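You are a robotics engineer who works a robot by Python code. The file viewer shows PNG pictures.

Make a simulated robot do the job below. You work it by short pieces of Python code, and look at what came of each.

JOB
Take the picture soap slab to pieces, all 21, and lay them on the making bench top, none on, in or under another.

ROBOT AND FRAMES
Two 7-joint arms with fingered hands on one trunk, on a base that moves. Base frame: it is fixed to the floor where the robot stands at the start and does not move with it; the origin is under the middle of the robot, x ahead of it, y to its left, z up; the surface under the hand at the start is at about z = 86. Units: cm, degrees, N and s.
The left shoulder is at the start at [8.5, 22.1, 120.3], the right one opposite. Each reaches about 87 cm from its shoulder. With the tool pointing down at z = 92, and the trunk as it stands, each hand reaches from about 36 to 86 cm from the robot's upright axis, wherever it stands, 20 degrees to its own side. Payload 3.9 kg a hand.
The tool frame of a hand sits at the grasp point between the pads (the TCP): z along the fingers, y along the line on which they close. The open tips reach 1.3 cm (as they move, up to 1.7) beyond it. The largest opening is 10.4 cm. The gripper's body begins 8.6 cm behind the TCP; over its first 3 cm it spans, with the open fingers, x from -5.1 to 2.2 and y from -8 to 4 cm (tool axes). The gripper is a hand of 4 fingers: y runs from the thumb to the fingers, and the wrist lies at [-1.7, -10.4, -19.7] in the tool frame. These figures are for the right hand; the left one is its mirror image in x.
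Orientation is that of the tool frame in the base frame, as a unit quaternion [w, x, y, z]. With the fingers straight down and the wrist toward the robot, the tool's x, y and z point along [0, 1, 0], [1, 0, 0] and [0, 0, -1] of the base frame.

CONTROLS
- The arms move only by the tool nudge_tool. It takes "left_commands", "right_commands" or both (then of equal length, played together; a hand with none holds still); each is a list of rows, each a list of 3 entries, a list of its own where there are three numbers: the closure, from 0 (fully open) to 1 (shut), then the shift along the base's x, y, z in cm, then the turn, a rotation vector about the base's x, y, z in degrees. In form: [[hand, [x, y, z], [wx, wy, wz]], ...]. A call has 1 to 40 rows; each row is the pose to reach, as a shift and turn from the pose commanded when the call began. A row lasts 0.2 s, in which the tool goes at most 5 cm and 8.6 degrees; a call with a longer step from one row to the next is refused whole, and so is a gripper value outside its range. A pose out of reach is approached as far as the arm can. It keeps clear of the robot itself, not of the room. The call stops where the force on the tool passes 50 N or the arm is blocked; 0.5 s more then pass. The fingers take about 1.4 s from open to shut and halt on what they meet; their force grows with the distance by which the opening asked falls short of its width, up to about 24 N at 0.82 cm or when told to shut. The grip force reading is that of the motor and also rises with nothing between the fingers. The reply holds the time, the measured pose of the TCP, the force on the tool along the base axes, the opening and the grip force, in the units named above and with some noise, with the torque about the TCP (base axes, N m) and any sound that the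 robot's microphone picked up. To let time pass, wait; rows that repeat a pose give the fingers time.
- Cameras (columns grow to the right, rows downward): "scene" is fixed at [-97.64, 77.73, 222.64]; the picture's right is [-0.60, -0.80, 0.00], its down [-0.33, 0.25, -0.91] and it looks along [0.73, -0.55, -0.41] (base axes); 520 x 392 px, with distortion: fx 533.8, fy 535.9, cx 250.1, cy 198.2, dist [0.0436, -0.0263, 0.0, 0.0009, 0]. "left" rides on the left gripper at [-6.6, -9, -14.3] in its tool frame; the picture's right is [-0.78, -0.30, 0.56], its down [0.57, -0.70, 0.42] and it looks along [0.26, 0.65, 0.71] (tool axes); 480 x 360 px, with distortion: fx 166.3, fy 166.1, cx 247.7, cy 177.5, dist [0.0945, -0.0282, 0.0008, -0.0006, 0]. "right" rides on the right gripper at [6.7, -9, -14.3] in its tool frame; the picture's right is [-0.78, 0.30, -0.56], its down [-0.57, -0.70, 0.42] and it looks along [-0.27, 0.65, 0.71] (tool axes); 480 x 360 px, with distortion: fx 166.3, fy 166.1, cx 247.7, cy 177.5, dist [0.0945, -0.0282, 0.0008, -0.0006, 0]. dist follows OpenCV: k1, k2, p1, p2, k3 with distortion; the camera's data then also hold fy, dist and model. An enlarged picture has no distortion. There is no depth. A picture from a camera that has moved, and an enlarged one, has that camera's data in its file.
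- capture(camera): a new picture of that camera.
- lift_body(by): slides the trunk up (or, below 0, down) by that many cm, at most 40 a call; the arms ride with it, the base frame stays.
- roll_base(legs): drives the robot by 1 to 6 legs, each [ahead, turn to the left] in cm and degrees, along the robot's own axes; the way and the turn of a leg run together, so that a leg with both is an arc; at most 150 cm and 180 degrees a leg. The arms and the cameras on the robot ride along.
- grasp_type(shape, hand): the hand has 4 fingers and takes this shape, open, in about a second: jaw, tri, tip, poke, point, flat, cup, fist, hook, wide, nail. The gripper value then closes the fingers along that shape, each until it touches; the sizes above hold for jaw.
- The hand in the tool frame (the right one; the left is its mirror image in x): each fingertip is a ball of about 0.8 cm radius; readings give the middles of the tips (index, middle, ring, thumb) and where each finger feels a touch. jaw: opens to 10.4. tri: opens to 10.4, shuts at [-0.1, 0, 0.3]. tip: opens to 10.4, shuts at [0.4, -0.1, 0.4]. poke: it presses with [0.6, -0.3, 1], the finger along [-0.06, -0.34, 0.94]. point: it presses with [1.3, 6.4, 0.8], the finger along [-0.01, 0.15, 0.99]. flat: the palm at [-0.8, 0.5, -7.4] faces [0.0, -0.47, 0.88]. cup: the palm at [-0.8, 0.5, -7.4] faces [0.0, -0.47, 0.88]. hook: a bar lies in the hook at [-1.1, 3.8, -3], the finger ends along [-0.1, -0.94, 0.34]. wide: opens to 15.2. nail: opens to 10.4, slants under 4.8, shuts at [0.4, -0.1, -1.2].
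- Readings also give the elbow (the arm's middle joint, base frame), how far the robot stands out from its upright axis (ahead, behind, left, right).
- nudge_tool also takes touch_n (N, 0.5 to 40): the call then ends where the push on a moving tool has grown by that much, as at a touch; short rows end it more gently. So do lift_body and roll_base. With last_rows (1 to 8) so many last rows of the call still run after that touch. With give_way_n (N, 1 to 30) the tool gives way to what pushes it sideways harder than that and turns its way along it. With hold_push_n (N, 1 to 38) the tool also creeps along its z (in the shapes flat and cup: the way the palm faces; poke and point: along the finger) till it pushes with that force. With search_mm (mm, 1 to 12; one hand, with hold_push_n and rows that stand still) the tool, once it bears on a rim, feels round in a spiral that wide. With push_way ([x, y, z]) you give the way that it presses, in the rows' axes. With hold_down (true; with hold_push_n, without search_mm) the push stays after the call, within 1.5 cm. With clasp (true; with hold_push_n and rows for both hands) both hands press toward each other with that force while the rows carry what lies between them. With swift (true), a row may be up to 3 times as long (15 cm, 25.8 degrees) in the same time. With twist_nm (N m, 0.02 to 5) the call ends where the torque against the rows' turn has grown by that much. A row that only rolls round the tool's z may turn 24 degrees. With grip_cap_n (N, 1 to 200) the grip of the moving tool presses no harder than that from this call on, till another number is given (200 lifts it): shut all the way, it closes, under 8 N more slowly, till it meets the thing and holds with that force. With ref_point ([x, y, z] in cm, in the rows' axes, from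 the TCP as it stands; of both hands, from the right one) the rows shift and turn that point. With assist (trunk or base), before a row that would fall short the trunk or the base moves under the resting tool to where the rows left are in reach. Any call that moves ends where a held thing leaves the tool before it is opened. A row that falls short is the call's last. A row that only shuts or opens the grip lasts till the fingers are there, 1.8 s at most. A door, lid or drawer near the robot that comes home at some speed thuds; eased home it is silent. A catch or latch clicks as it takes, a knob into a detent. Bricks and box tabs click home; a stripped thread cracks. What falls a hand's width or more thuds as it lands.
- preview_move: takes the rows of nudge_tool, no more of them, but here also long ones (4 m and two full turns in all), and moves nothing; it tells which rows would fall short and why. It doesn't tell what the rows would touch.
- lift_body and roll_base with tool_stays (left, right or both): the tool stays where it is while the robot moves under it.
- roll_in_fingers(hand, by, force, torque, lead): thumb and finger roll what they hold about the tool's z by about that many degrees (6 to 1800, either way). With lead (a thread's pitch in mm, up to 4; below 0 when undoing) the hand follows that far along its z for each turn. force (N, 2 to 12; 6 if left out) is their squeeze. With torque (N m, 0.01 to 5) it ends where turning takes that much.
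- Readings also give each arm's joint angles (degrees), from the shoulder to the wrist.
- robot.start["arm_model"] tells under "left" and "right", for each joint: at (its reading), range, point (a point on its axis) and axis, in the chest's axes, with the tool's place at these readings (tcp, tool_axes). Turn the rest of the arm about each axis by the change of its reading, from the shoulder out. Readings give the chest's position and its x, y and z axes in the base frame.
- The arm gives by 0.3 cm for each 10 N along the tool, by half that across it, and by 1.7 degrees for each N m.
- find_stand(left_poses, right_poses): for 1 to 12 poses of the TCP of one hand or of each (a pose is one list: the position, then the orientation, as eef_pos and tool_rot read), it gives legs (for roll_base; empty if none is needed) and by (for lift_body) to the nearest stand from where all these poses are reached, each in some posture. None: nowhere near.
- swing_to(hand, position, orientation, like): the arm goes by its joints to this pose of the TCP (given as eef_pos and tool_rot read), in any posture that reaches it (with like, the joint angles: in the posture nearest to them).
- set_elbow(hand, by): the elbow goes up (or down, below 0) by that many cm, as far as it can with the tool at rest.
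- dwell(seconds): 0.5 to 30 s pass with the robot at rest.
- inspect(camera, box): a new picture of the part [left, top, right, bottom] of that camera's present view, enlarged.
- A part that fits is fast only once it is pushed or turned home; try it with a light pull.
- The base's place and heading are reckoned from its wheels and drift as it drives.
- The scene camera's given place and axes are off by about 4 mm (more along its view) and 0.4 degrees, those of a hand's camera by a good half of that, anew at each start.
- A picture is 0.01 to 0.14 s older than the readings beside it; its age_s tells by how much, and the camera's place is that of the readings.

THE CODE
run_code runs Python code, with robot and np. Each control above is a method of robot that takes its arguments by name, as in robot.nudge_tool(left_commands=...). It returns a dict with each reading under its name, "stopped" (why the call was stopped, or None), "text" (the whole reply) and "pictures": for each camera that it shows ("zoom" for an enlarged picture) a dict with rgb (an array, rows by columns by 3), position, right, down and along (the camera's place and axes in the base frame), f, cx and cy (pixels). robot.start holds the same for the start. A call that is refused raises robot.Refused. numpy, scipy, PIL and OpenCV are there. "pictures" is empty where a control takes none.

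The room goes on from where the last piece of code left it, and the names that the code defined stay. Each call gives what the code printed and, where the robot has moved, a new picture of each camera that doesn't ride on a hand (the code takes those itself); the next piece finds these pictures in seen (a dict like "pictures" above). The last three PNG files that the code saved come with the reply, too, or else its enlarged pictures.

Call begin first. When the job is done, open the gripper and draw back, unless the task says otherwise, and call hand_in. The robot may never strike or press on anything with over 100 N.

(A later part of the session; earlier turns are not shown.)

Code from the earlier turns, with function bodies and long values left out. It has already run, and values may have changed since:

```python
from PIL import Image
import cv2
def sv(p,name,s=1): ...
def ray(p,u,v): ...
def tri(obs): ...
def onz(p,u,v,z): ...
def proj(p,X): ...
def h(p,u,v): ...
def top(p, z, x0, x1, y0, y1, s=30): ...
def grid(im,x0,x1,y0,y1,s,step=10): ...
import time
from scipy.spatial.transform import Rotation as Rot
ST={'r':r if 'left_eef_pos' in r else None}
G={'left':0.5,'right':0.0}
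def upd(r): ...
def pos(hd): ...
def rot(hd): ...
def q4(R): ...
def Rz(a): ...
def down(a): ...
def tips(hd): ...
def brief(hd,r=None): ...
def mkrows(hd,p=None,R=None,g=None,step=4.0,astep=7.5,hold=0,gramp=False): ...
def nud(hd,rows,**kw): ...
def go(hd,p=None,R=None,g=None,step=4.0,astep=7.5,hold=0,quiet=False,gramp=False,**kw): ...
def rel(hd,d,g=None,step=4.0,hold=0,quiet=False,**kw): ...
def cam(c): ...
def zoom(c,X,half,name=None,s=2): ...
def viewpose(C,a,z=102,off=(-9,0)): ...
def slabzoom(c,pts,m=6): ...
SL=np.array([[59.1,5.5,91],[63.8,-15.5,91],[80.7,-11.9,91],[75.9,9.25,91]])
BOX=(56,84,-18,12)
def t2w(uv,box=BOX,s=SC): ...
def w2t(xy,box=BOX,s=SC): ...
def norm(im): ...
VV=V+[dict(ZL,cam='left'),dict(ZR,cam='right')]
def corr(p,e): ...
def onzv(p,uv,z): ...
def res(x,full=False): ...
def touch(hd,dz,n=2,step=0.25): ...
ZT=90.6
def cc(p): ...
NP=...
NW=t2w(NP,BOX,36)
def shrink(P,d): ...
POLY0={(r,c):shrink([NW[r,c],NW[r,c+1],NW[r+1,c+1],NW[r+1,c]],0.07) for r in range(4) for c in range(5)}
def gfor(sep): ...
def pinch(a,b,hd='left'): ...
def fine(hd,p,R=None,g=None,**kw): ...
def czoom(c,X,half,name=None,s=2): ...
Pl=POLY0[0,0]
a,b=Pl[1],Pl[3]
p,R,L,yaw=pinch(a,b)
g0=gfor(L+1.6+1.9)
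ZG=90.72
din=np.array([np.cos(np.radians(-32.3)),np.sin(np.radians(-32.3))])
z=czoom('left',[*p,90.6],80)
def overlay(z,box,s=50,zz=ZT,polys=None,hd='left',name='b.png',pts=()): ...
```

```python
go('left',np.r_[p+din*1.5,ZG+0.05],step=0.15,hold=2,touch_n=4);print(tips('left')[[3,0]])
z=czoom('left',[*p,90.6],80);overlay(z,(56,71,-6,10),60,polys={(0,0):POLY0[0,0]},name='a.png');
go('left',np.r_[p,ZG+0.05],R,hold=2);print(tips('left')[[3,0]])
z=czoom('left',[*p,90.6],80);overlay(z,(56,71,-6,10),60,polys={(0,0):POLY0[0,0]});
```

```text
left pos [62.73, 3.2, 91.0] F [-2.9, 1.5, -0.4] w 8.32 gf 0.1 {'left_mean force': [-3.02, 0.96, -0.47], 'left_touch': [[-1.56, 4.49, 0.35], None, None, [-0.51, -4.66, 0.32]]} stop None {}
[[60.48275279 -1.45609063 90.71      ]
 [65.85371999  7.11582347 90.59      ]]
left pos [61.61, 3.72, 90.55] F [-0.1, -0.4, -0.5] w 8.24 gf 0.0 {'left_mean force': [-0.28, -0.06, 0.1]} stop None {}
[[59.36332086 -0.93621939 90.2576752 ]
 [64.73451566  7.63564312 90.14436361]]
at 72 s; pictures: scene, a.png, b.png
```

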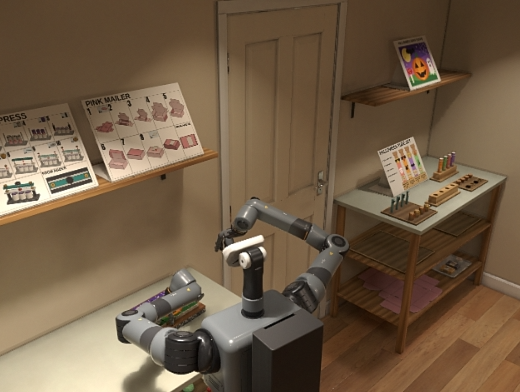

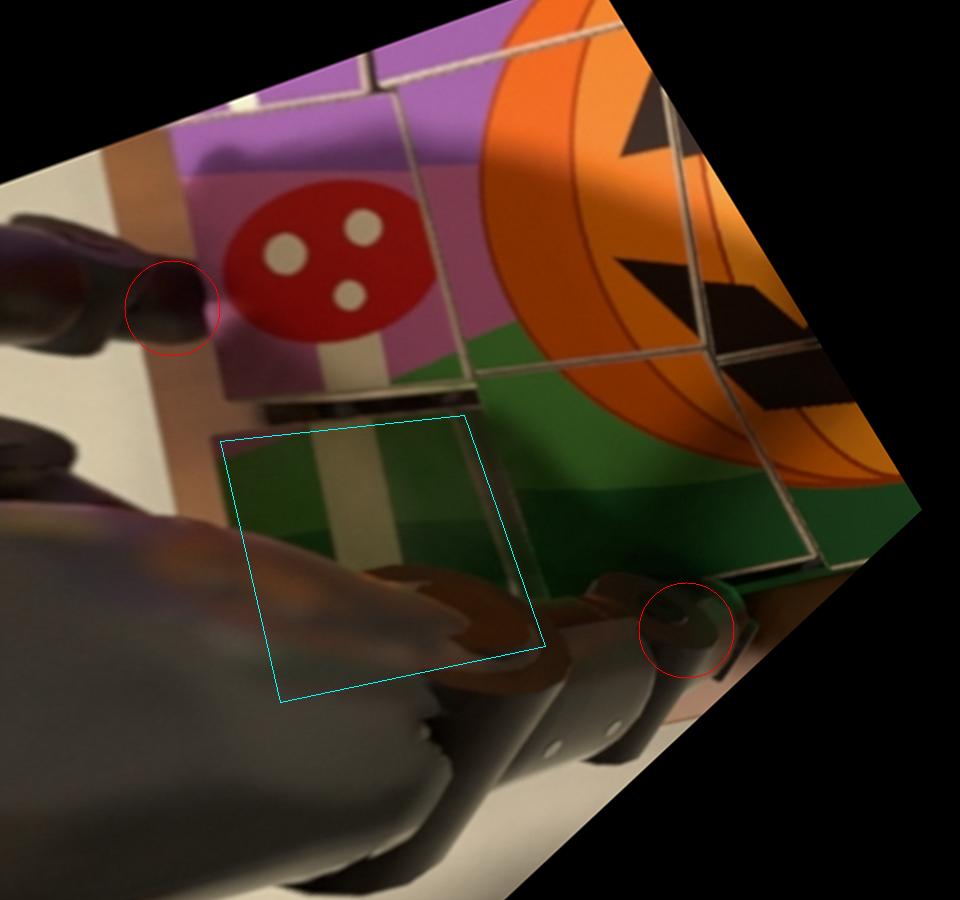

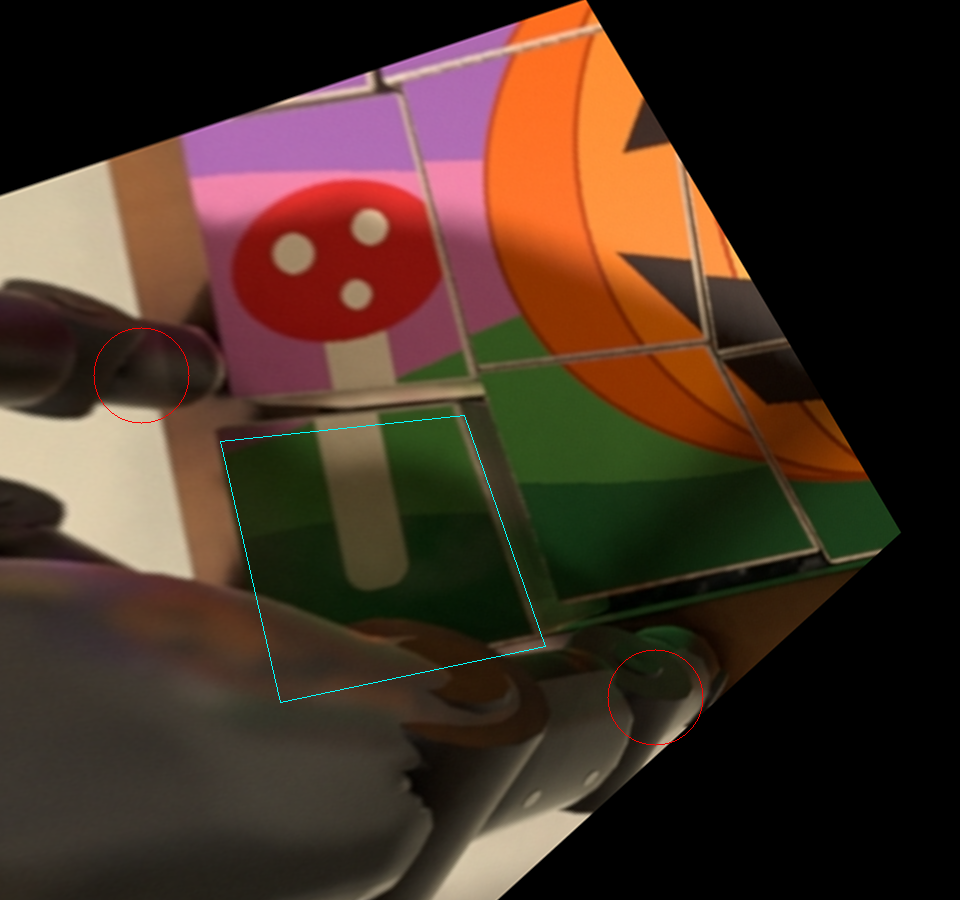

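```python
CP={h_:pos(h_) for h_ in ('left','right')};CR={h_:rot(h_) for h_ in ('left','right')}
def go(hd,p=None,R=None,g=None,step=4.0,astep=7.5,hold=1,quiet=False,via=(),**kw):
    p=CP[hd].copy() if p is None else np.array(p,float);R=CR[hd] if R is None else R
    g=G[hd] if g is None else g
    rows=[];a=CP[hd];Ra=CR[hd]
    for q,Rq in [(np.array(v[0],float),v[1]) for v in via]+[(p,R)]:
        Rq=Ra if Rq is None else Rq
        w=(Rq*Ra.inv()).as_rotvec(degrees=True)
        n=max(1,int(np.ceil(np.linalg.norm(q-a)/step)),int(np.ceil(np.linalg.norm(w)/astep)))
        for i in range(1,n+1):
            Ri=Rot.from_rotvec(w*i/n,degrees=True)*Ra
            rows.append([float(g),(a+(q-a)*i/n-CP[hd]).tolist(),(Ri*CR[hd].inv()).as_rotvec(degrees=True).tolist()])
        a=q;Ra=Rq
    rows+=[rows[-1]]*hold
    r=upd(robot.nudge_tool(**{hd+'_commands':rows},**kw));G[hd]=g
    e=pos(hd)-p
    if r['stopped'] or 'hold_push_n' in kw or np.linalg.norm(e)>0.8: CP[hd]=pos(hd);CR[hd]=rot(hd)
    else:
        CP[hd]=p+0.25*e;CR[hd]=Rot.from_rotvec(0.25*(rot(hd)*R.inv()).as_rotvec())*R
    if not quiet or r['stopped'] or np.linalg.norm(e)>0.5: brief(hd)
    if 'short' in r['text']: print([l_ for l_ in r['text'].split('\n') if 'short' in l_])
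    return r
def rel(hd,d,g=None,step=4.0,**kw): return go(hd,CP[hd]+np.array(d,float),None,g,step,**kw)
a=np.array([60.38,1.18])-0.08*din;b=np.array([63.83,6.45])-0.08*din
p,R,L,yaw=pinch(a,b);print(p,L,yaw)
go('left',np.r_[p,90.72],R,hold=2)
r=go('left',g=1.0,hold=2,grip_cap_n=6);print(r['text']);print(tips('left')[[3,0]])
z=czoom('left',[*p,90.6],80);overlay(z,(56,71,-6,10),60,polys={(0,0):POLY0[0,0]},name='a.png');
```

```text
[61.6514396   4.14891092] 6.298841163261697 63.697010182859955
left pos [61.66, 4.25, 90.77] F [0.8, 0.4, 0.7] w 8.26 gf 0.0 {'left_mean force': [-0.49, 0.14, 0.16]} stop None {}
left pos [61.73, 4.29, 90.65] F [0.0, -1.2, 0.2] w 6.03 gf 5.8 {'left_mean force': [-0.11, -0.1, 0.06], 'left_touch': [[-0.73, 3.03, 0.38], None, None, [-0.09, -3.37, 0.35]]} stop None {}
t: 74.9
left_eef_pos: [61.73, 4.29, 90.65]
left_tool_rot: [0.002, 0.225, 0.974, 0.0]
left_ft_force: [0.0, -1.2, 0.2]
left_mean force: [-0.11, -0.1, 0.06]
left_ft_torque: [0.0, -0.03, -0.01]
left_grip_width: 6.03
left_grip_force: 5.8
left_shape: tip
left_fingertips: [[-0.99, 3.48, 0.35], [1.18, -0.24, -5.59], [2.99, -0.62, -6.28], [0.06, -4.12, 0.31]]
left_touch: [[-0.73, 3.03, 0.38], -, -, [-0.09, -3.37, 0.35]]
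left_joint angles: [73.4, 25.2, -78.6, 82.7, 51.8, -106.7, 134.2]
left_elbow: [37.14, 25.4, 114.31]
right_eef_pos: [55.31, -24.96, 114.73]
right_tool_rot: [0.001, 0.707, 0.708, 0.0]
right_ft_force: [-0.2, 0.3, 0.0]
right_mean force: [-0.07, -0.03, -0.04]
right_ft_torque: [-0.03, -0.01, -0.01]
right_grip_width: 10.36
right_grip_force: 0.0
right_shape: jaw
right_fingertips: [[1.22, 5.89, 0.29], [-1.09, 5.96, 0.41], [-3.48, 6.09, -0.03], [0.01, -5.95, 0.0]]
right_joint angles: [59.7, 87.0, -35.0, 105.8, -99.0, 78.0, -144.9]
right_elbow: [20.01, -48.59, 125.09]
left joints allow a turn about the tool's z of: [200.0, -60.0]
trunk travel left (down, up): [-65.2, 28.8]
robot x, y, heading: [-0.0, 0.32, -0.3]
stands out: [66.2, 23.5, 31.7, 55.2]
chest position: [0.08, -0.03, 119.85]
chest axes: [[1.0, 0.0, -0.0003], [0.0, 1.0, 0.0002], [0.0003, -0.0002, 1.0]]
[[59.8702364   0.61347722 90.33605798]
 [64.14739422  6.98287095 90.3069967 ]]
at 75 s; pictures: scene, a.png
```

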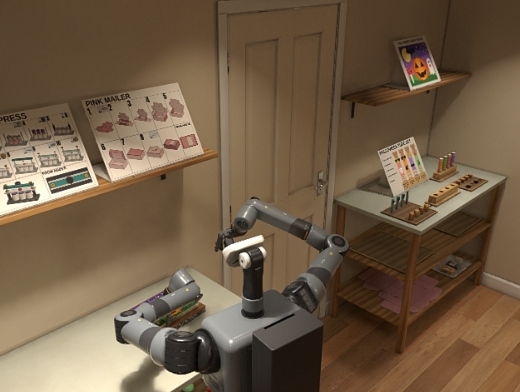

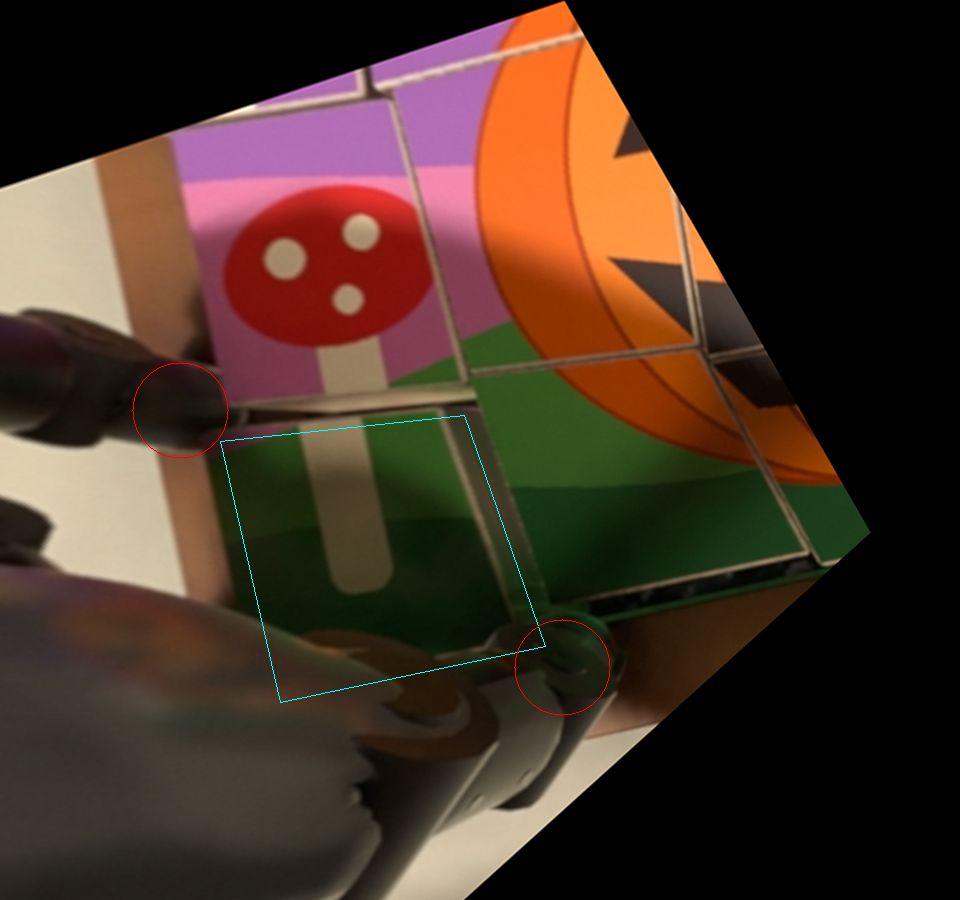

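```python
rel('left',[0,0,0.8],step=0.2,hold=2)
czoom('left',[*p,90.6],70,'a.png')
rel('left',[0,0,2.4],step=0.4,hold=2)
czoom('left',[*p,92],80,'b.png');czoom('scene',[*p,92],30,'c.png');
```

```text
left pos [61.68, 4.2, 91.78] F [-0.7, 0.0, -0.4] w 6.03 gf 6.3 {'left_mean force': [0.25, -0.01, -0.31], 'left_touch': [[-0.76, 3.01, 0.45], None, None, [-0.07, -3.36, 0.25]]} stop None {}
left pos [61.7, 4.17, 94.14] F [-0.1, 0.0, -1.1] w 6.03 gf 5.8 {'left_mean force': [-0.14, -0.33, -0.54], 'left_touch': [[-0.81, 3.03, 0.38], None, None, [-0.21, -3.42, 0.25]]} stop None {}
at 79 s; pictures: scene, a.png, b.png, c.png
```

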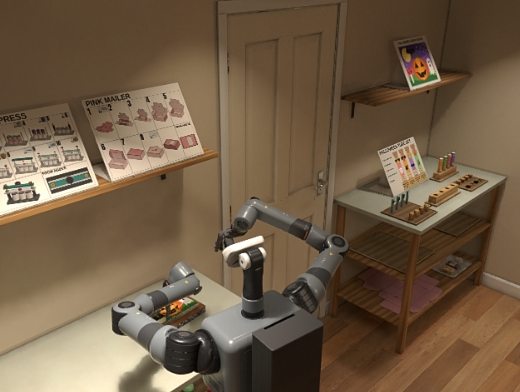

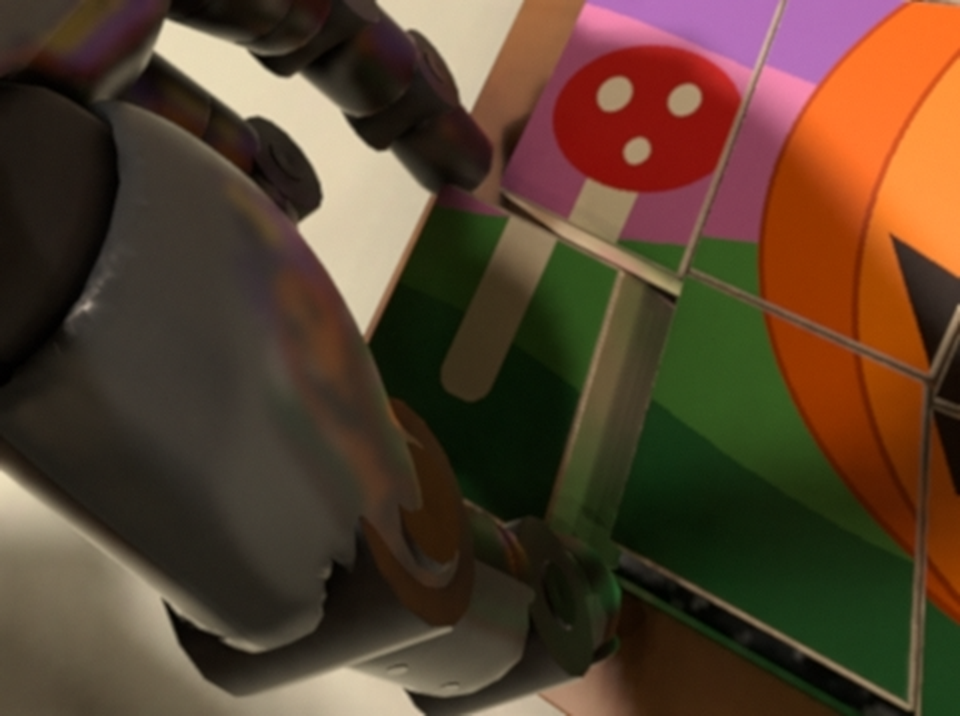

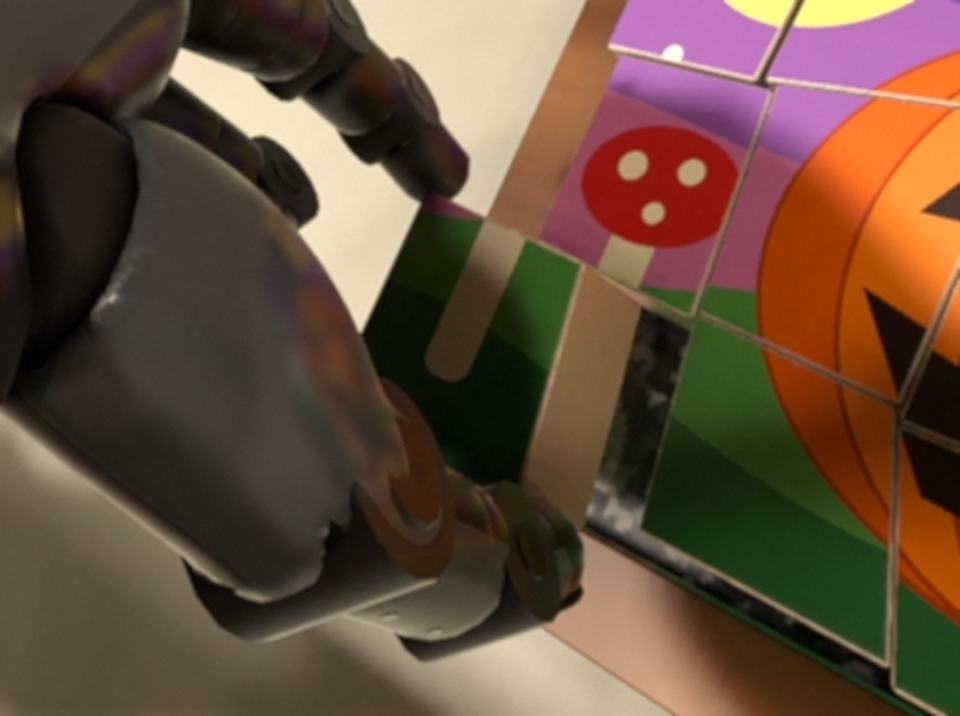

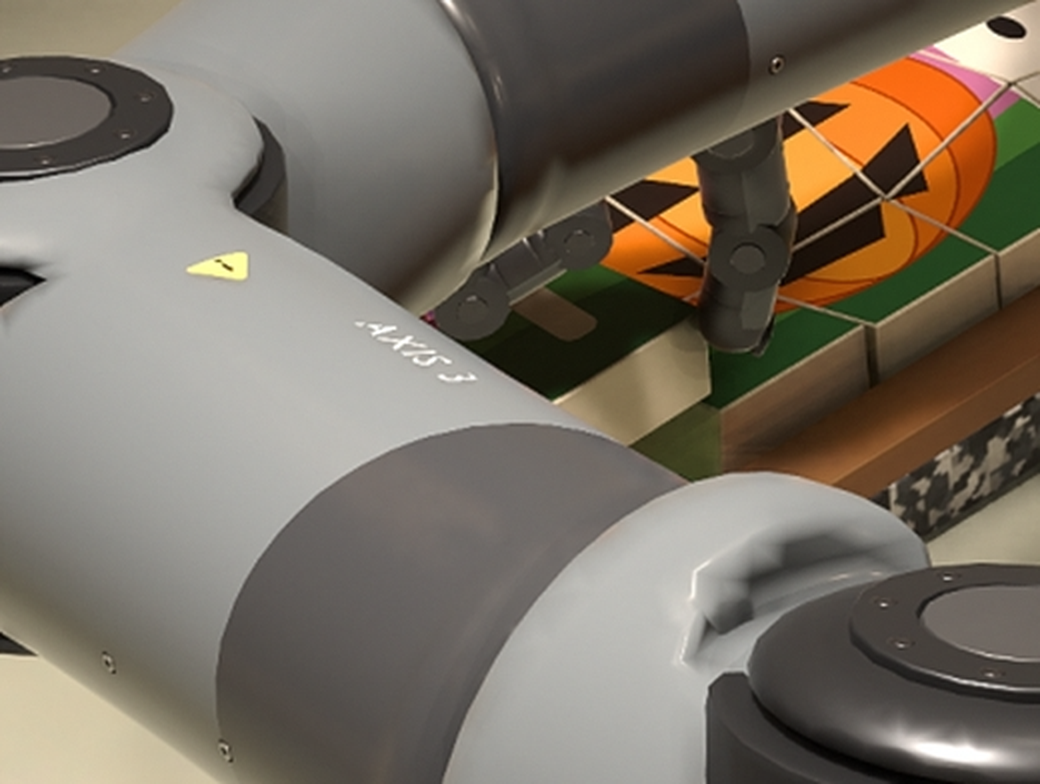

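```python
SPOTS=[np.array([x-0.1*(y-21),y]) for y in (57,48,39,30,21) for x in (71,62,53,44)]
s0=SPOTS[0]
go('left',[*s0,95],down(25),via=[(np.r_[CP['left'][:2],96],None)],step=3,astep=6)
go('left',[*s0,89.6],step=1.5)
go('left',[*s0,87.4],step=0.2,touch_n=2)
upd(robot.dwell(seconds=0.5));brief('left')
czoom('left',[*s0,88],80,'a.png');czoom('scene',[*s0,88],30,'b.png');
```

```text
left pos [67.48, 57.08, 95.13] F [-0.2, -0.1, -0.6] w 6.01 gf 5.5 {'left_touch': [[-0.78, 3.05, 0.44], None, None, [-0.13, -3.32, 0.31]]} stop None {}
left pos [67.44, 57.04, 89.66] F [0.3, 1.1, 0.1] w 6.0 gf 6.0 {'left_touch': [[-0.74, 2.98, 0.37], None, None, [-0.23, -3.41, 0.23]]} stop None {}
left pos [67.55, 57.08, 88.51] F [0.3, 0.9, -0.1] w 6.02 gf 5.9 {'left_touch': [[-0.81, 2.99, 0.39], None, None, [-0.17, -3.41, 0.31]]} stop stopped in row 8 (left hand): the force on the tool changed by as much as was asked; the commanded pose now lies on the row's line, as far along as the tool got {}
left pos [67.56, 57.07, 88.51] F [-0.4, -0.8, 1.3] w 6.02 gf 5.8 {'left_mean force': [-0.21, 0.33, 0.7], 'left_touch': [[-0.75, 3.02, 0.39], None, None, [-0.22, -3.34, 0.33]]} stop None {}
at 87 s; pictures: scene, a.png, b.png
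```

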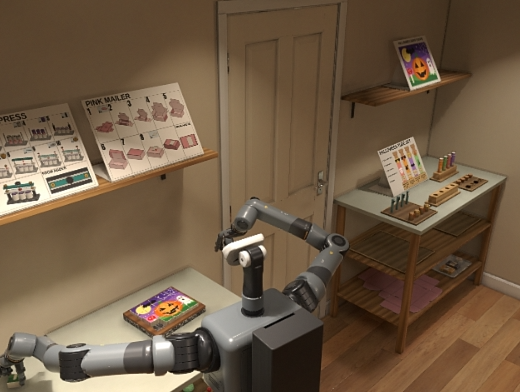

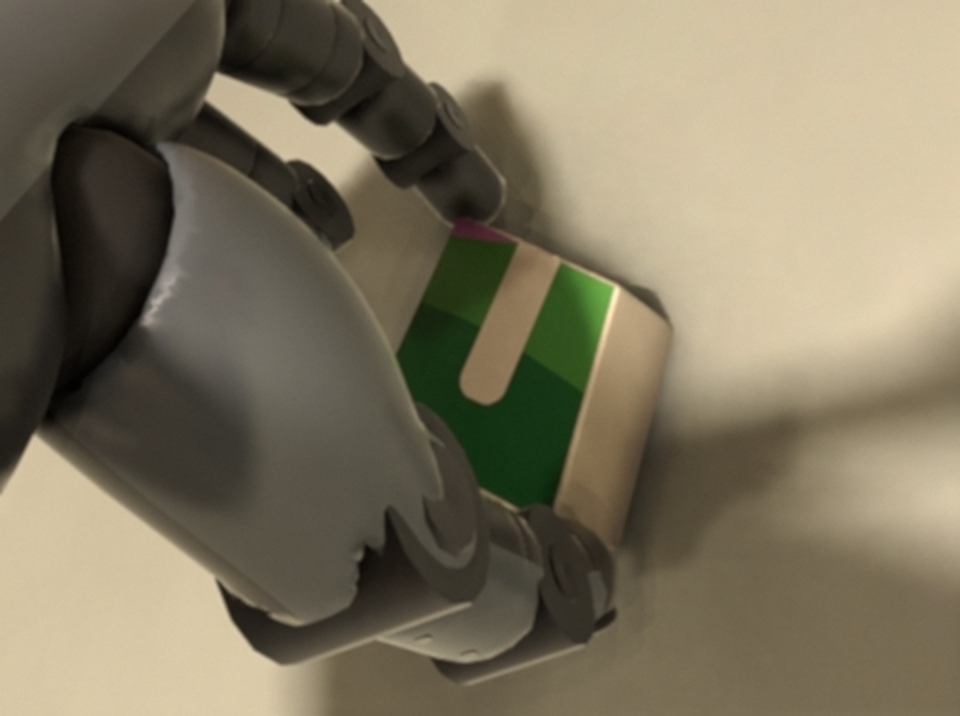

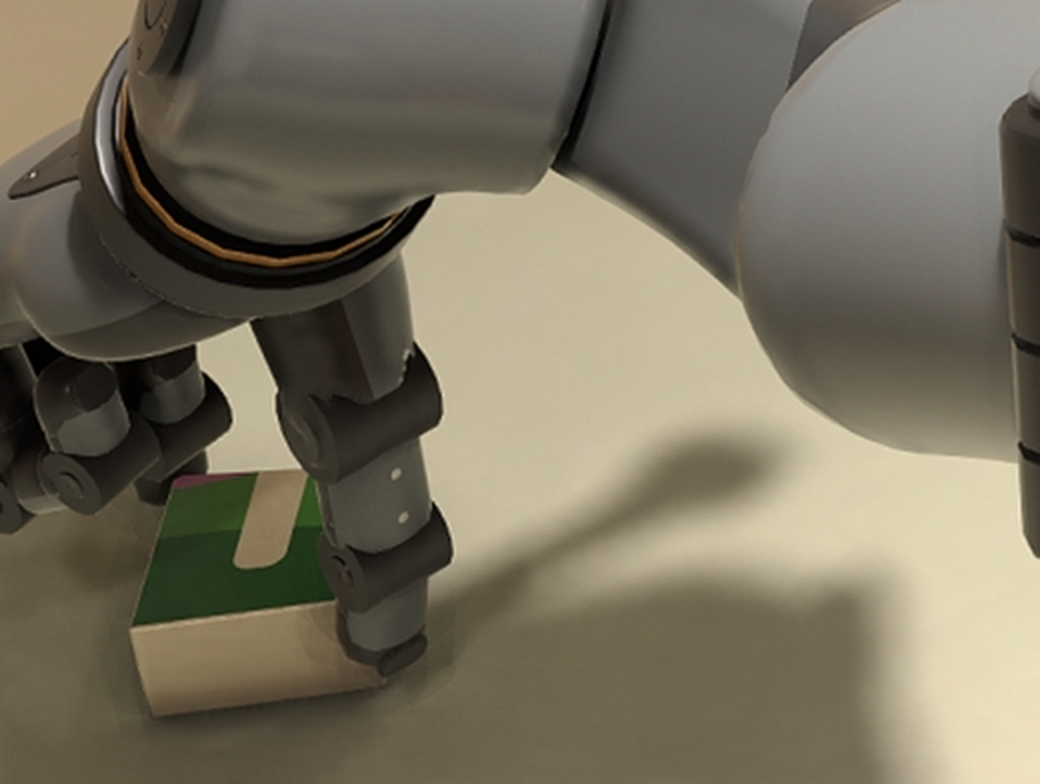

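```python
go('left',g=0.27,hold=2)
rel('left',[0,0,7],step=1.5)
DONE={(0,0):s0}
TS=24;TBOX=(54,86,-20,14)
REF2=np.median(np.array([top(cc(VV[i]),ZT,*TBOX,TS) for i in (1,3,4,5,7)]),0).astype(np.uint8)
REFR=top(cc(VV[5]),ZT,*TBOX,TS)
CEN0={k:v.mean(0) for k,v in POLY0.items()}
POSE={k:np.r_[CEN0[k],0.] for k in POLY0 if k not in DONE}
def R2(a): a=np.radians(a);return np.array([[np.cos(a),-np.sin(a)],[np.sin(a),np.cos(a)]])
def poly(k,ps=None):
    ps=POSE[k] if ps is None else ps
    return (POLY0[k]-CEN0[k])@R2(ps[2]).T+ps[:2]
def feat(im): return cv2.GaussianBlur(im.astype(np.float32),(0,0),0.8)
def match(k,im,guess,rad=1.2,ang=14,ref=None,box=TBOX):
    ref=feat(REFR if ref is None else ref);F=feat(im);n=int(4.2*TS);best=[]
    gx=(n-np.arange(2*n+1))/TS;X,Y=np.meshgrid(gx,gx,indexing='ij');D=np.stack([X,Y],-1)
    u0,v0=np.round(w2t(guess[:2],box,TS)).astype(int);m=int(rad*TS);pad=n+m+2
    Fp=cv2.copyMakeBorder(F,pad,pad,pad,pad,cv2.BORDER_CONSTANT,value=0)
    sub=Fp[v0+pad-n-m:v0+pad+n+m+1,u0+pad-n-m:u0+pad+n+m+1]
    def sc(a):
        uv=w2t(D@R2(a)+CEN0[k],TBOX,TS).astype(np.float32);tp=cv2.remap(ref,uv[...,0],uv[...,1],cv2.INTER_LINEAR)
        mk=np.zeros(tp.shape[:2],np.uint8);Pl=(shrink(POLY0[k],0.03)-CEN0[k])@R2(a).T
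        cv2.fillPoly(mk,[np.round(np.stack([n-Pl[:,1]*TS,n-Pl[:,0]*TS],-1)).astype(np.int32)],1)
        M=cv2.matchTemplate(sub,tp,cv2.TM_SQDIFF,mask=mk.astype(np.float32))/mk.sum()
        mn,_,(i,j),_=cv2.minMaxLoc(M);return (mn,a,i,j)
    b=min(sc(a) for a in guess[2]+np.arange(-ang,ang+1,3.5))
    b=min(sc(a) for a in b[1]+np.arange(-2,2.1,1))
    xy=t2w([u0+b[2]-m,v0+b[3]-m],box,TS)
    return np.r_[xy,b[1]],np.sqrt(max(b[0],0)/3)
cE=SL[:,:2].mean(0);SLB=np.c_[cE+(SL[:,:2]-cE)*1.06,np.full(4,ZT)]
def survey(keys=None,rad=1.2,ang=14,name='a.png',pts=(),track=True):
    z=slabzoom('right',SLB,2);ST['z']=z;im=top(cc(z),ZT,*TBOX,TS);out={}
    if track:
      for k in (keys or list(POSE)):
        ps,e=match(k,im,POSE[k],rad,ang);out[k]=(np.round(ps-POSE[k],1).tolist(),int(e));POSE[k]=ps
    print({k:v for k,v in out.items() if v[1]>22 or max(abs(v[0][0]),abs(v[0][1]))>0.25})
    show(name,pts)
def show(name='a.png',pts=()):
    im=overlay(ST['z'],(55,85,-19,13),28,polys={k:poly(k) for k in POSE},hd=None,name=None,pts=pts)
    for k in POSE: cv2.putText(im,'%d%d'%k,tuple(int(x) for x in w2t(POSE[k][:2],(55,85,-19,13),28)),0,.5,(0,255,255),1)
    Image.fromarray(im).save(name)
t=time.time();survey();print(time.time()-t)
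czoom('scene',[*s0,88],30,'b.png');
```

```text
left pos [67.56, 57.07, 88.48] F [0.0, 0.3, -0.4] w 7.59 gf 0.0 {'left_mean force': [0.03, -0.07, 0.01]} stop None {}
left pos [67.5, 56.94, 95.52] F [-0.1, -0.8, 0.3] w 7.59 gf 0.1 {} stop None {}
{(0, 1): ([0.5, -0.2, 0.0], 29), (0, 2): ([0.2, -0.3, 0.0], 8), (1, 0): ([0.3, -0.4, -1.0], 39), (1, 1): ([0.4, -0.3, 0.0], 16), (1, 2): ([0.1, -0.3, 0.0], 8), (2, 2): ([0.0, -0.3, 1.0], 7)}
19.611339330673218
at 90 s; pictures: scene, a.png, b.png
```

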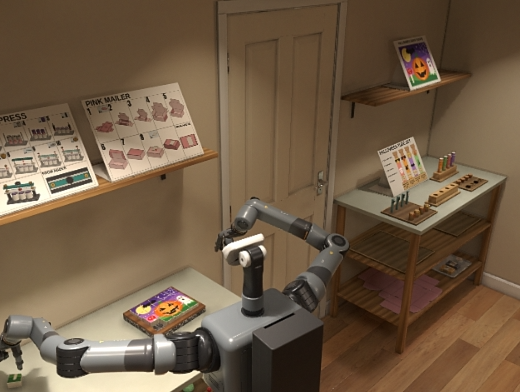

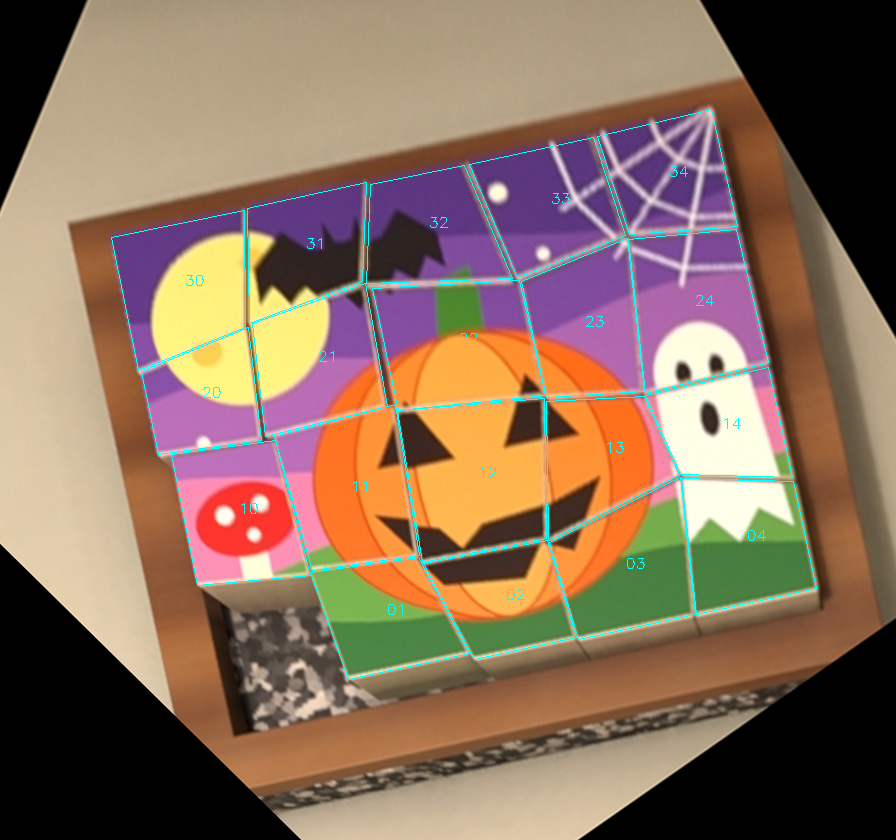

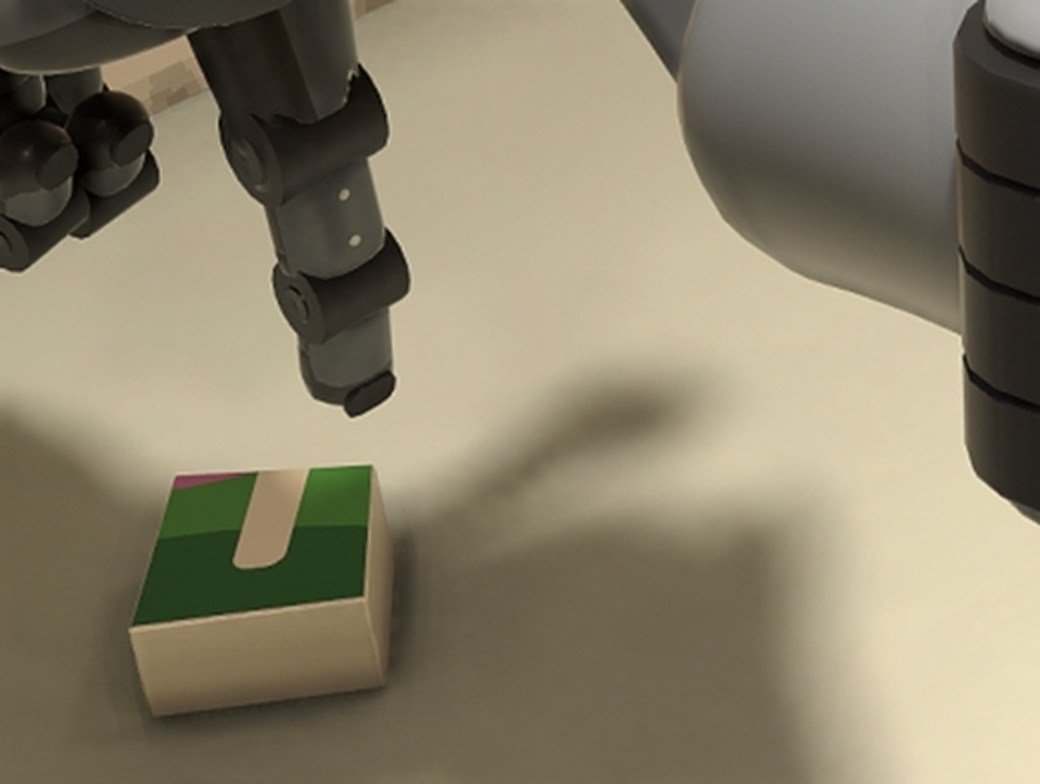

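```python
def shape(sh,hd='left'):
    r=upd(robot.grasp_type(shape=sh,hand=hd));G[hd]=0.0
    if r['stopped']: brief(hd)
    return r
r=shape('point');print(r['left_fingertips'],r['left_grip_width'])
PT=np.array(r['left_fingertips'][0])
def tipto(xy,zball,R): return np.r_[xy,zball]-R.apply(PT)
k=(1,0);c0=POSE[k][:2].copy();R=down(15)
go('left',tipto(c0,97,R),R,step=4)
go('left',tipto(c0,92.2,R),R,step=1.5,hold=2);print(tips('left')[0],c0)
r=rel('left',[0,0,-1.4],step=0.2,touch_n=1.5);print(tips('left')[0])
czoom('right',[*c0,91],40,'b.png');
```

```text
[[-1.33, 6.66, -0.14], [1.05, -0.69, -5.36], [2.98, -1.0, -5.74], [-2.08, 3.12, -2.61]] 0.01
left pos [59.83, 3.93, 97.06] F [0.6, -0.3, 0.3] w 0.01 gf 0.2 {} stop None {}
left pos [59.68, 4.0, 92.04] F [-0.4, 0.0, -0.1] w 0.01 gf 0.1 {'left_mean force': [0.2, 0.2, -0.28]} stop None {}
[66.03896195  4.40464721 92.03202571] [66.64583333  4.47916667]
left pos [59.72, 4.1, 91.2] F [-0.8, -0.7, 1.3] w 9.58 gf 0.1 {'left_touch': [[-1.3, 6.27, 0.59], None, None, None]} stop stopped in row 7 (left hand): the force on the tool changed by as much as was asked; the commanded pose now lies on the row's line, as far along as the tool got {}
[66.07830956  4.51472822 91.21      ]
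at 98 s; pictures: scene, b.png
```

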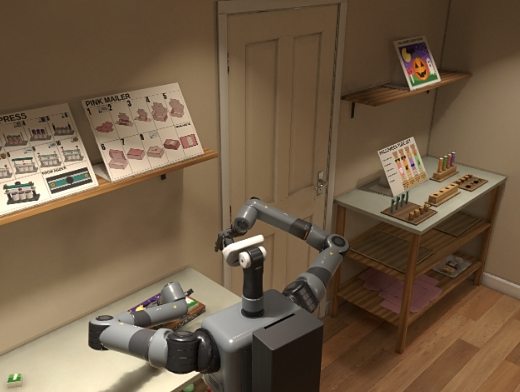

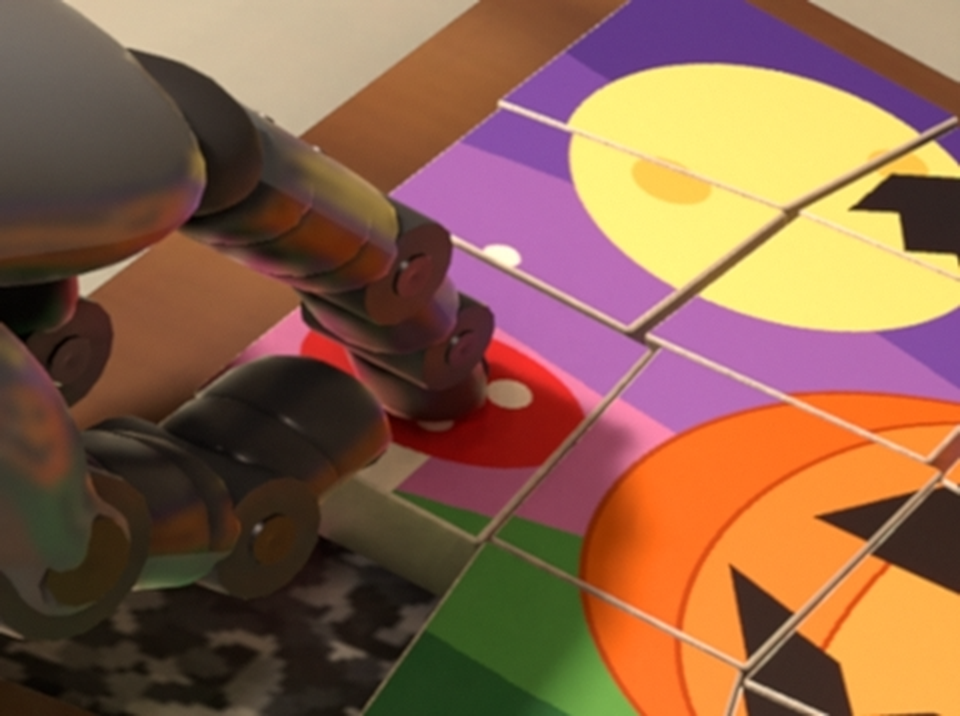

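```python
EX=np.array([np.cos(np.radians(12.4)),np.sin(np.radians(12.4))]);EY=np.array([-EX[1],EX[0]])
d=-3.6*EX+0.12*EY
rows=[[0.,[0,0,0],[0,0,0]]]*2+[[0.,[*(d*(i+1)/12),0],[0,0,0]] for i in range(12)]+[[0.,[*d,0],[0,0,0]]]
r=upd(robot.nudge_tool(left_commands=rows,hold_push_n=3,push_way=[0,0,-1]));CP['left']=pos('left');brief('left');print(r['text'][:300])
czoom('right',[*c0,91],40,'b.png');
rel('left',[0,0,5],step=1.5)
go('left',[60,20,97],down(15))
POSE[k][:2]+=d
survey([(1,0),(2,0),(1,1),(0,1)],rad=2)
```

```text
left pos [56.29, 3.21, 91.19] F [0.8, 0.8, 5.0] w 9.58 gf 0.0 {'left_touch': [[-1.51, 6.51, 0.63], None, None, None]} stop None {}
t: 101.7
left_eef_pos: [56.29, 3.21, 91.19]
left_tool_rot: [0.002, 0.609, 0.793, 0.002]
left_ft_force: [0.8, 0.8, 5.0]
left_ft_torque: [0.01, -0.26, 0.0]
left_grip_width: 9.58
left_grip_force: 0.0
left_shape: point
left_fingertips: [[-1.33, 6.17, 0.02], [1.15, -0.59, -5.57], [3.0, -0.98, -6.07], [-1
left pos [56.23, 3.29, 96.09] F [0.7, 0.0, 0.3] w 0.0 gf 0.2 {} stop None {}
left pos [59.92, 20.24, 96.77] F [-0.6, -1.1, -0.1] w 0.0 gf 0.1 {} stop None {}
{(1, 0): ([-0.1, -0.0, 0.0], 39), (0, 1): ([0.1, 0.0, 0.0], 27)}
at 105 s; pictures: scene, b.png, a.png
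```

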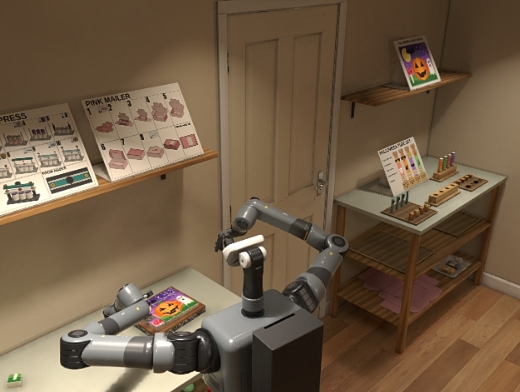

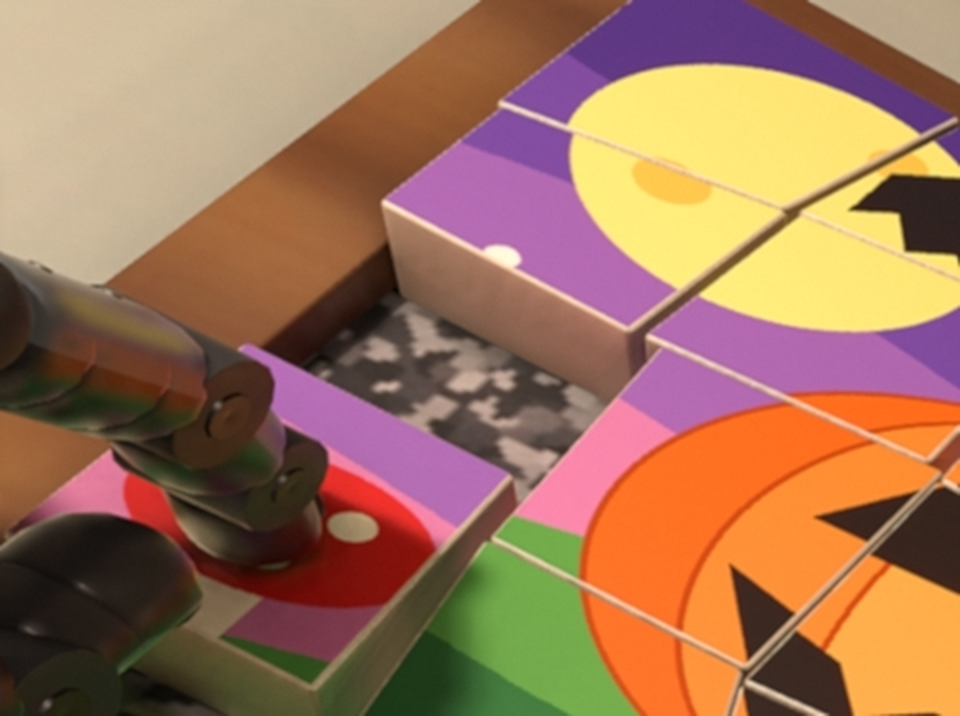

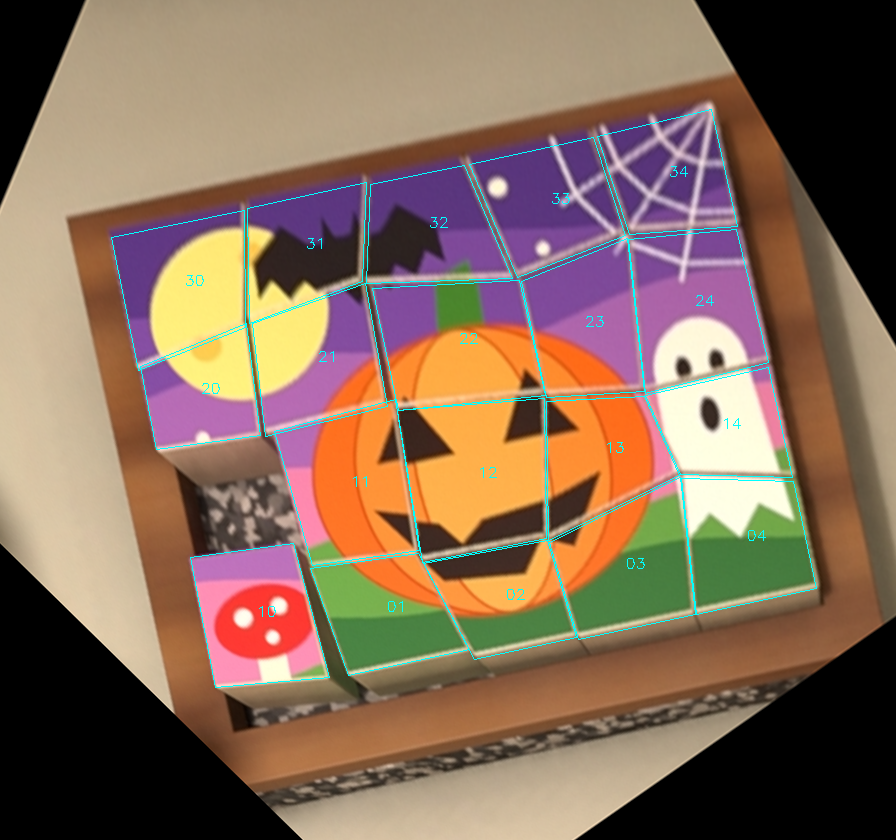

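```python
def pdist(pt,P):
    A=P;B=np.roll(P,-1,0);T=B-A;t=np.clip(((pt-A)*T).sum(1)/(T*T).sum(1),0,1)
    dd=np.linalg.norm(A+T*t[:,None]-pt,axis=1).min()
    cr=T[:,0]*(pt-A)[:,1]-T[:,1]*(pt-A)[:,0]
    return -dd if (cr>0).all() or (cr<0).all() else dd
def cent(P):
    x,y=P.T;x1,y1=np.roll(x,-1),np.roll(y,-1);c=x*y1-x1*y;return np.array([((x+x1)*c).sum(),((y+y1)*c).sum()])/(3*c.sum())
def hit(P,o,u):
    best=None;c=P.mean(0)
    for i in range(4):
        a,b=P[i],P[(i+1)%4];L=np.linalg.norm(b-a);t=(b-a)/L;n=np.array([-t[1],t[0]])
        if n@(a-c)<0:n=-n
        if n@u<=1e-6: continue
        s=(n@(a-o))/(n@u)
        if best is None or s<best[0]:
            q=o+s*u;e=(q-a)@t;best=(s,q,n,min(e,L-e))
    return best
def plan(k,ps=None,others=None,rng=(-40,95),m=0.6,pref=20):
    P=poly(k,ps);c=cent(P);O=[poly(j) for j in POSE if j!=k and np.linalg.norm(POSE[j][:2]-c)<11] if others is None else others
    best=None
    for th in np.arange(rng[0],rng[1]+1,3):
        u=np.array([np.cos(np.radians(th)),np.sin(np.radians(th))]);v=np.array([-u[1],u[0]])
        for o in (-.45,-.3,-.15,0,.15,.3,.45):
            hb=hit(P,c+o*v,u);ha=hit(P,c+o*v,-u)
            an=max(np.degrees(np.arccos(min(1,hb[2]@u))),np.degrees(np.arccos(min(1,-ha[2]@u))))
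            if an>21 or min(ha[3],hb[3])<0.8: continue
            A=ha[1]+.8*ha[2];B=hb[1]+.8*hb[2];w=(B-A)/np.linalg.norm(B-A);w2=R2(8)@w
            pts=[A,B,A-w2*m,B+w2*m,A-w2*(m+.35),B+w2*(m+.35)]
            cl=min([pdist(q,Q)-.8 for q in pts for Q in O]+[1.0])
            sc=min(cl,0.6)*30-an*0.6-abs(o)*14-abs(th-pref)*0.03
            if best is None or sc>best['sc']: best=dict(k=k,sc=sc,cl=cl,an=an,o=o,th=th,a=A+.8*w,b=B-.8*w,pts=pts[2:4],m=m,L=np.linalg.norm(hb[1]-ha[1]))
    return best
def pstr(pl): return {k:(round(float(v),2) if not isinstance(v,tuple) else v) for k,v in pl.items() if k in('k','cl','an','o','th','L')}
def reach(hd,p,R):
    r=robot.preview_move(**{hd+'_commands':[[G[hd],(np.array(p)-CP[hd]).tolist(),(R*CR[hd].inv()).as_rotvec(degrees=True).tolist()]]})
    ok='every row is in reach' in r['text']
    if not ok: print(r['text'][:330])
    return ok
ZG=90.75
def pick(pl,hd='left',zg=None):
    zg=zg or ZG
    p,R,L,yaw=pinch(pl['a'],pl['b'],hd);g=gfor(L+1.6+2*pl['m'])
    assert pl['cl']>0.15,'no room'
    assert reach(hd,np.r_[p,zg],R),'reach'
    if ST['r'][hd+'_shape']!='tip': shape('tip',hd)
    go(hd,np.r_[p,96],R,g=g,hold=1,quiet=True)
    go(hd,np.r_[p,92.5],R,step=1.2,hold=2,quiet=True)
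    r=go(hd,np.r_[p,zg],R,step=0.35,hold=1,touch_n=3,quiet=True)
    assert not(r['stopped'] and pos(hd)[2]>zg+0.25),'touched early'
    r=go(hd,g=1.0,hold=2,grip_cap_n=6,quiet=True)
    w=r[hd+'_grip_width'];print('grip',pl['k'],'w',w,'exp',round(L,2),'gf',r[hd+'_grip_force'],'z',pos(hd)[2])
    assert abs(w-L)<0.7,'width'
    ST['zpick']=pos(hd)[2]
    r=rel(hd,[0,0,1.5],step=0.4,hold=0,quiet=True);assert not r['stopped']
    r=rel(hd,[0,0,3.8],step=1.0,hold=3,quiet=True);assert not r['stopped']
    print(' lifted w',r[hd+'_grip_width'],'F',r.get(hd+'_mean force'),r.get(hd+'_touch'))
    assert abs(r[hd+'_grip_width']-w)<0.3,'slip'
    ST['held']=pl['k']
def place(s,hd='left',yaw=20,look=None):
    k=ST['held'];w=ST['r'][hd+'_grip_width'];R=down(yaw);sg=1 if hd=='left' else -1
    p=s-R.apply([-.475*sg,-.09,0])[:2];z=ST['zpick']-2.15
    r=go(hd,np.r_[p,95.5],R,step=3,astep=6,quiet=True);assert not r['stopped']
    assert abs(r[hd+'_grip_width']-w)<0.3,'slip'
    go(hd,np.r_[p,z+1.0],step=1.5,quiet=True)
    r=go(hd,np.r_[p,z-0.6],step=0.2,touch_n=2,quiet=True,hold=0) 
    if pos(hd)[2]>z+0.25:
        r=go(hd,np.r_[p,z-0.4],step=0.15,touch_n=2.5,quiet=True,hold=0)
    print(' down z',pos(hd)[2],'exp',round(z,2),'w',r[hd+'_grip_width'])
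    assert abs(pos(hd)[2]-z)<0.5,'height'
    go(hd,g=gfor(w+1.6+1.5),hold=2,quiet=True)
    go(hd,np.r_[p,96],step=1.5,quiet=True)
    DONE[k]=s;POSE.pop(k);ST['held']=None
    if look: czoom(hd,[*s,88],90,look,1)
_brief=brief
def brief(hd,r=None):
    r=r or ST['r'];s=r['stopped']
    print(' ',hd,r[hd+'_eef_pos'],'F',r[hd+'_ft_force'],'w',r[hd+'_grip_width'],'stop:',(s or '')[:75],[l_ for l_ in r['text'].split('\n') if 'sound' in l_ or 'heard' in l_ or 'thud' in l_])
pl=plan((1,0));print(pstr(pl));show('a.png',pl['pts'])
pick(pl)
czoom('left',pos('left'),80,'b.png');
```

```text
{'k': (1, 0), 'cl': 0.96, 'an': 2.65, 'o': 0.0, 'th': 5.0, 'L': 4.82}
grip (1, 0) w 4.13 exp 4.82 gf 5.9 z 90.61
 lifted w 4.11 F [0.13, -0.01, -0.25] [[-0.78, 1.88, 0.39], None, None, [-0.08, -2.77, 0.26]]
at 115 s; pictures: scene, a.png, b.png
```

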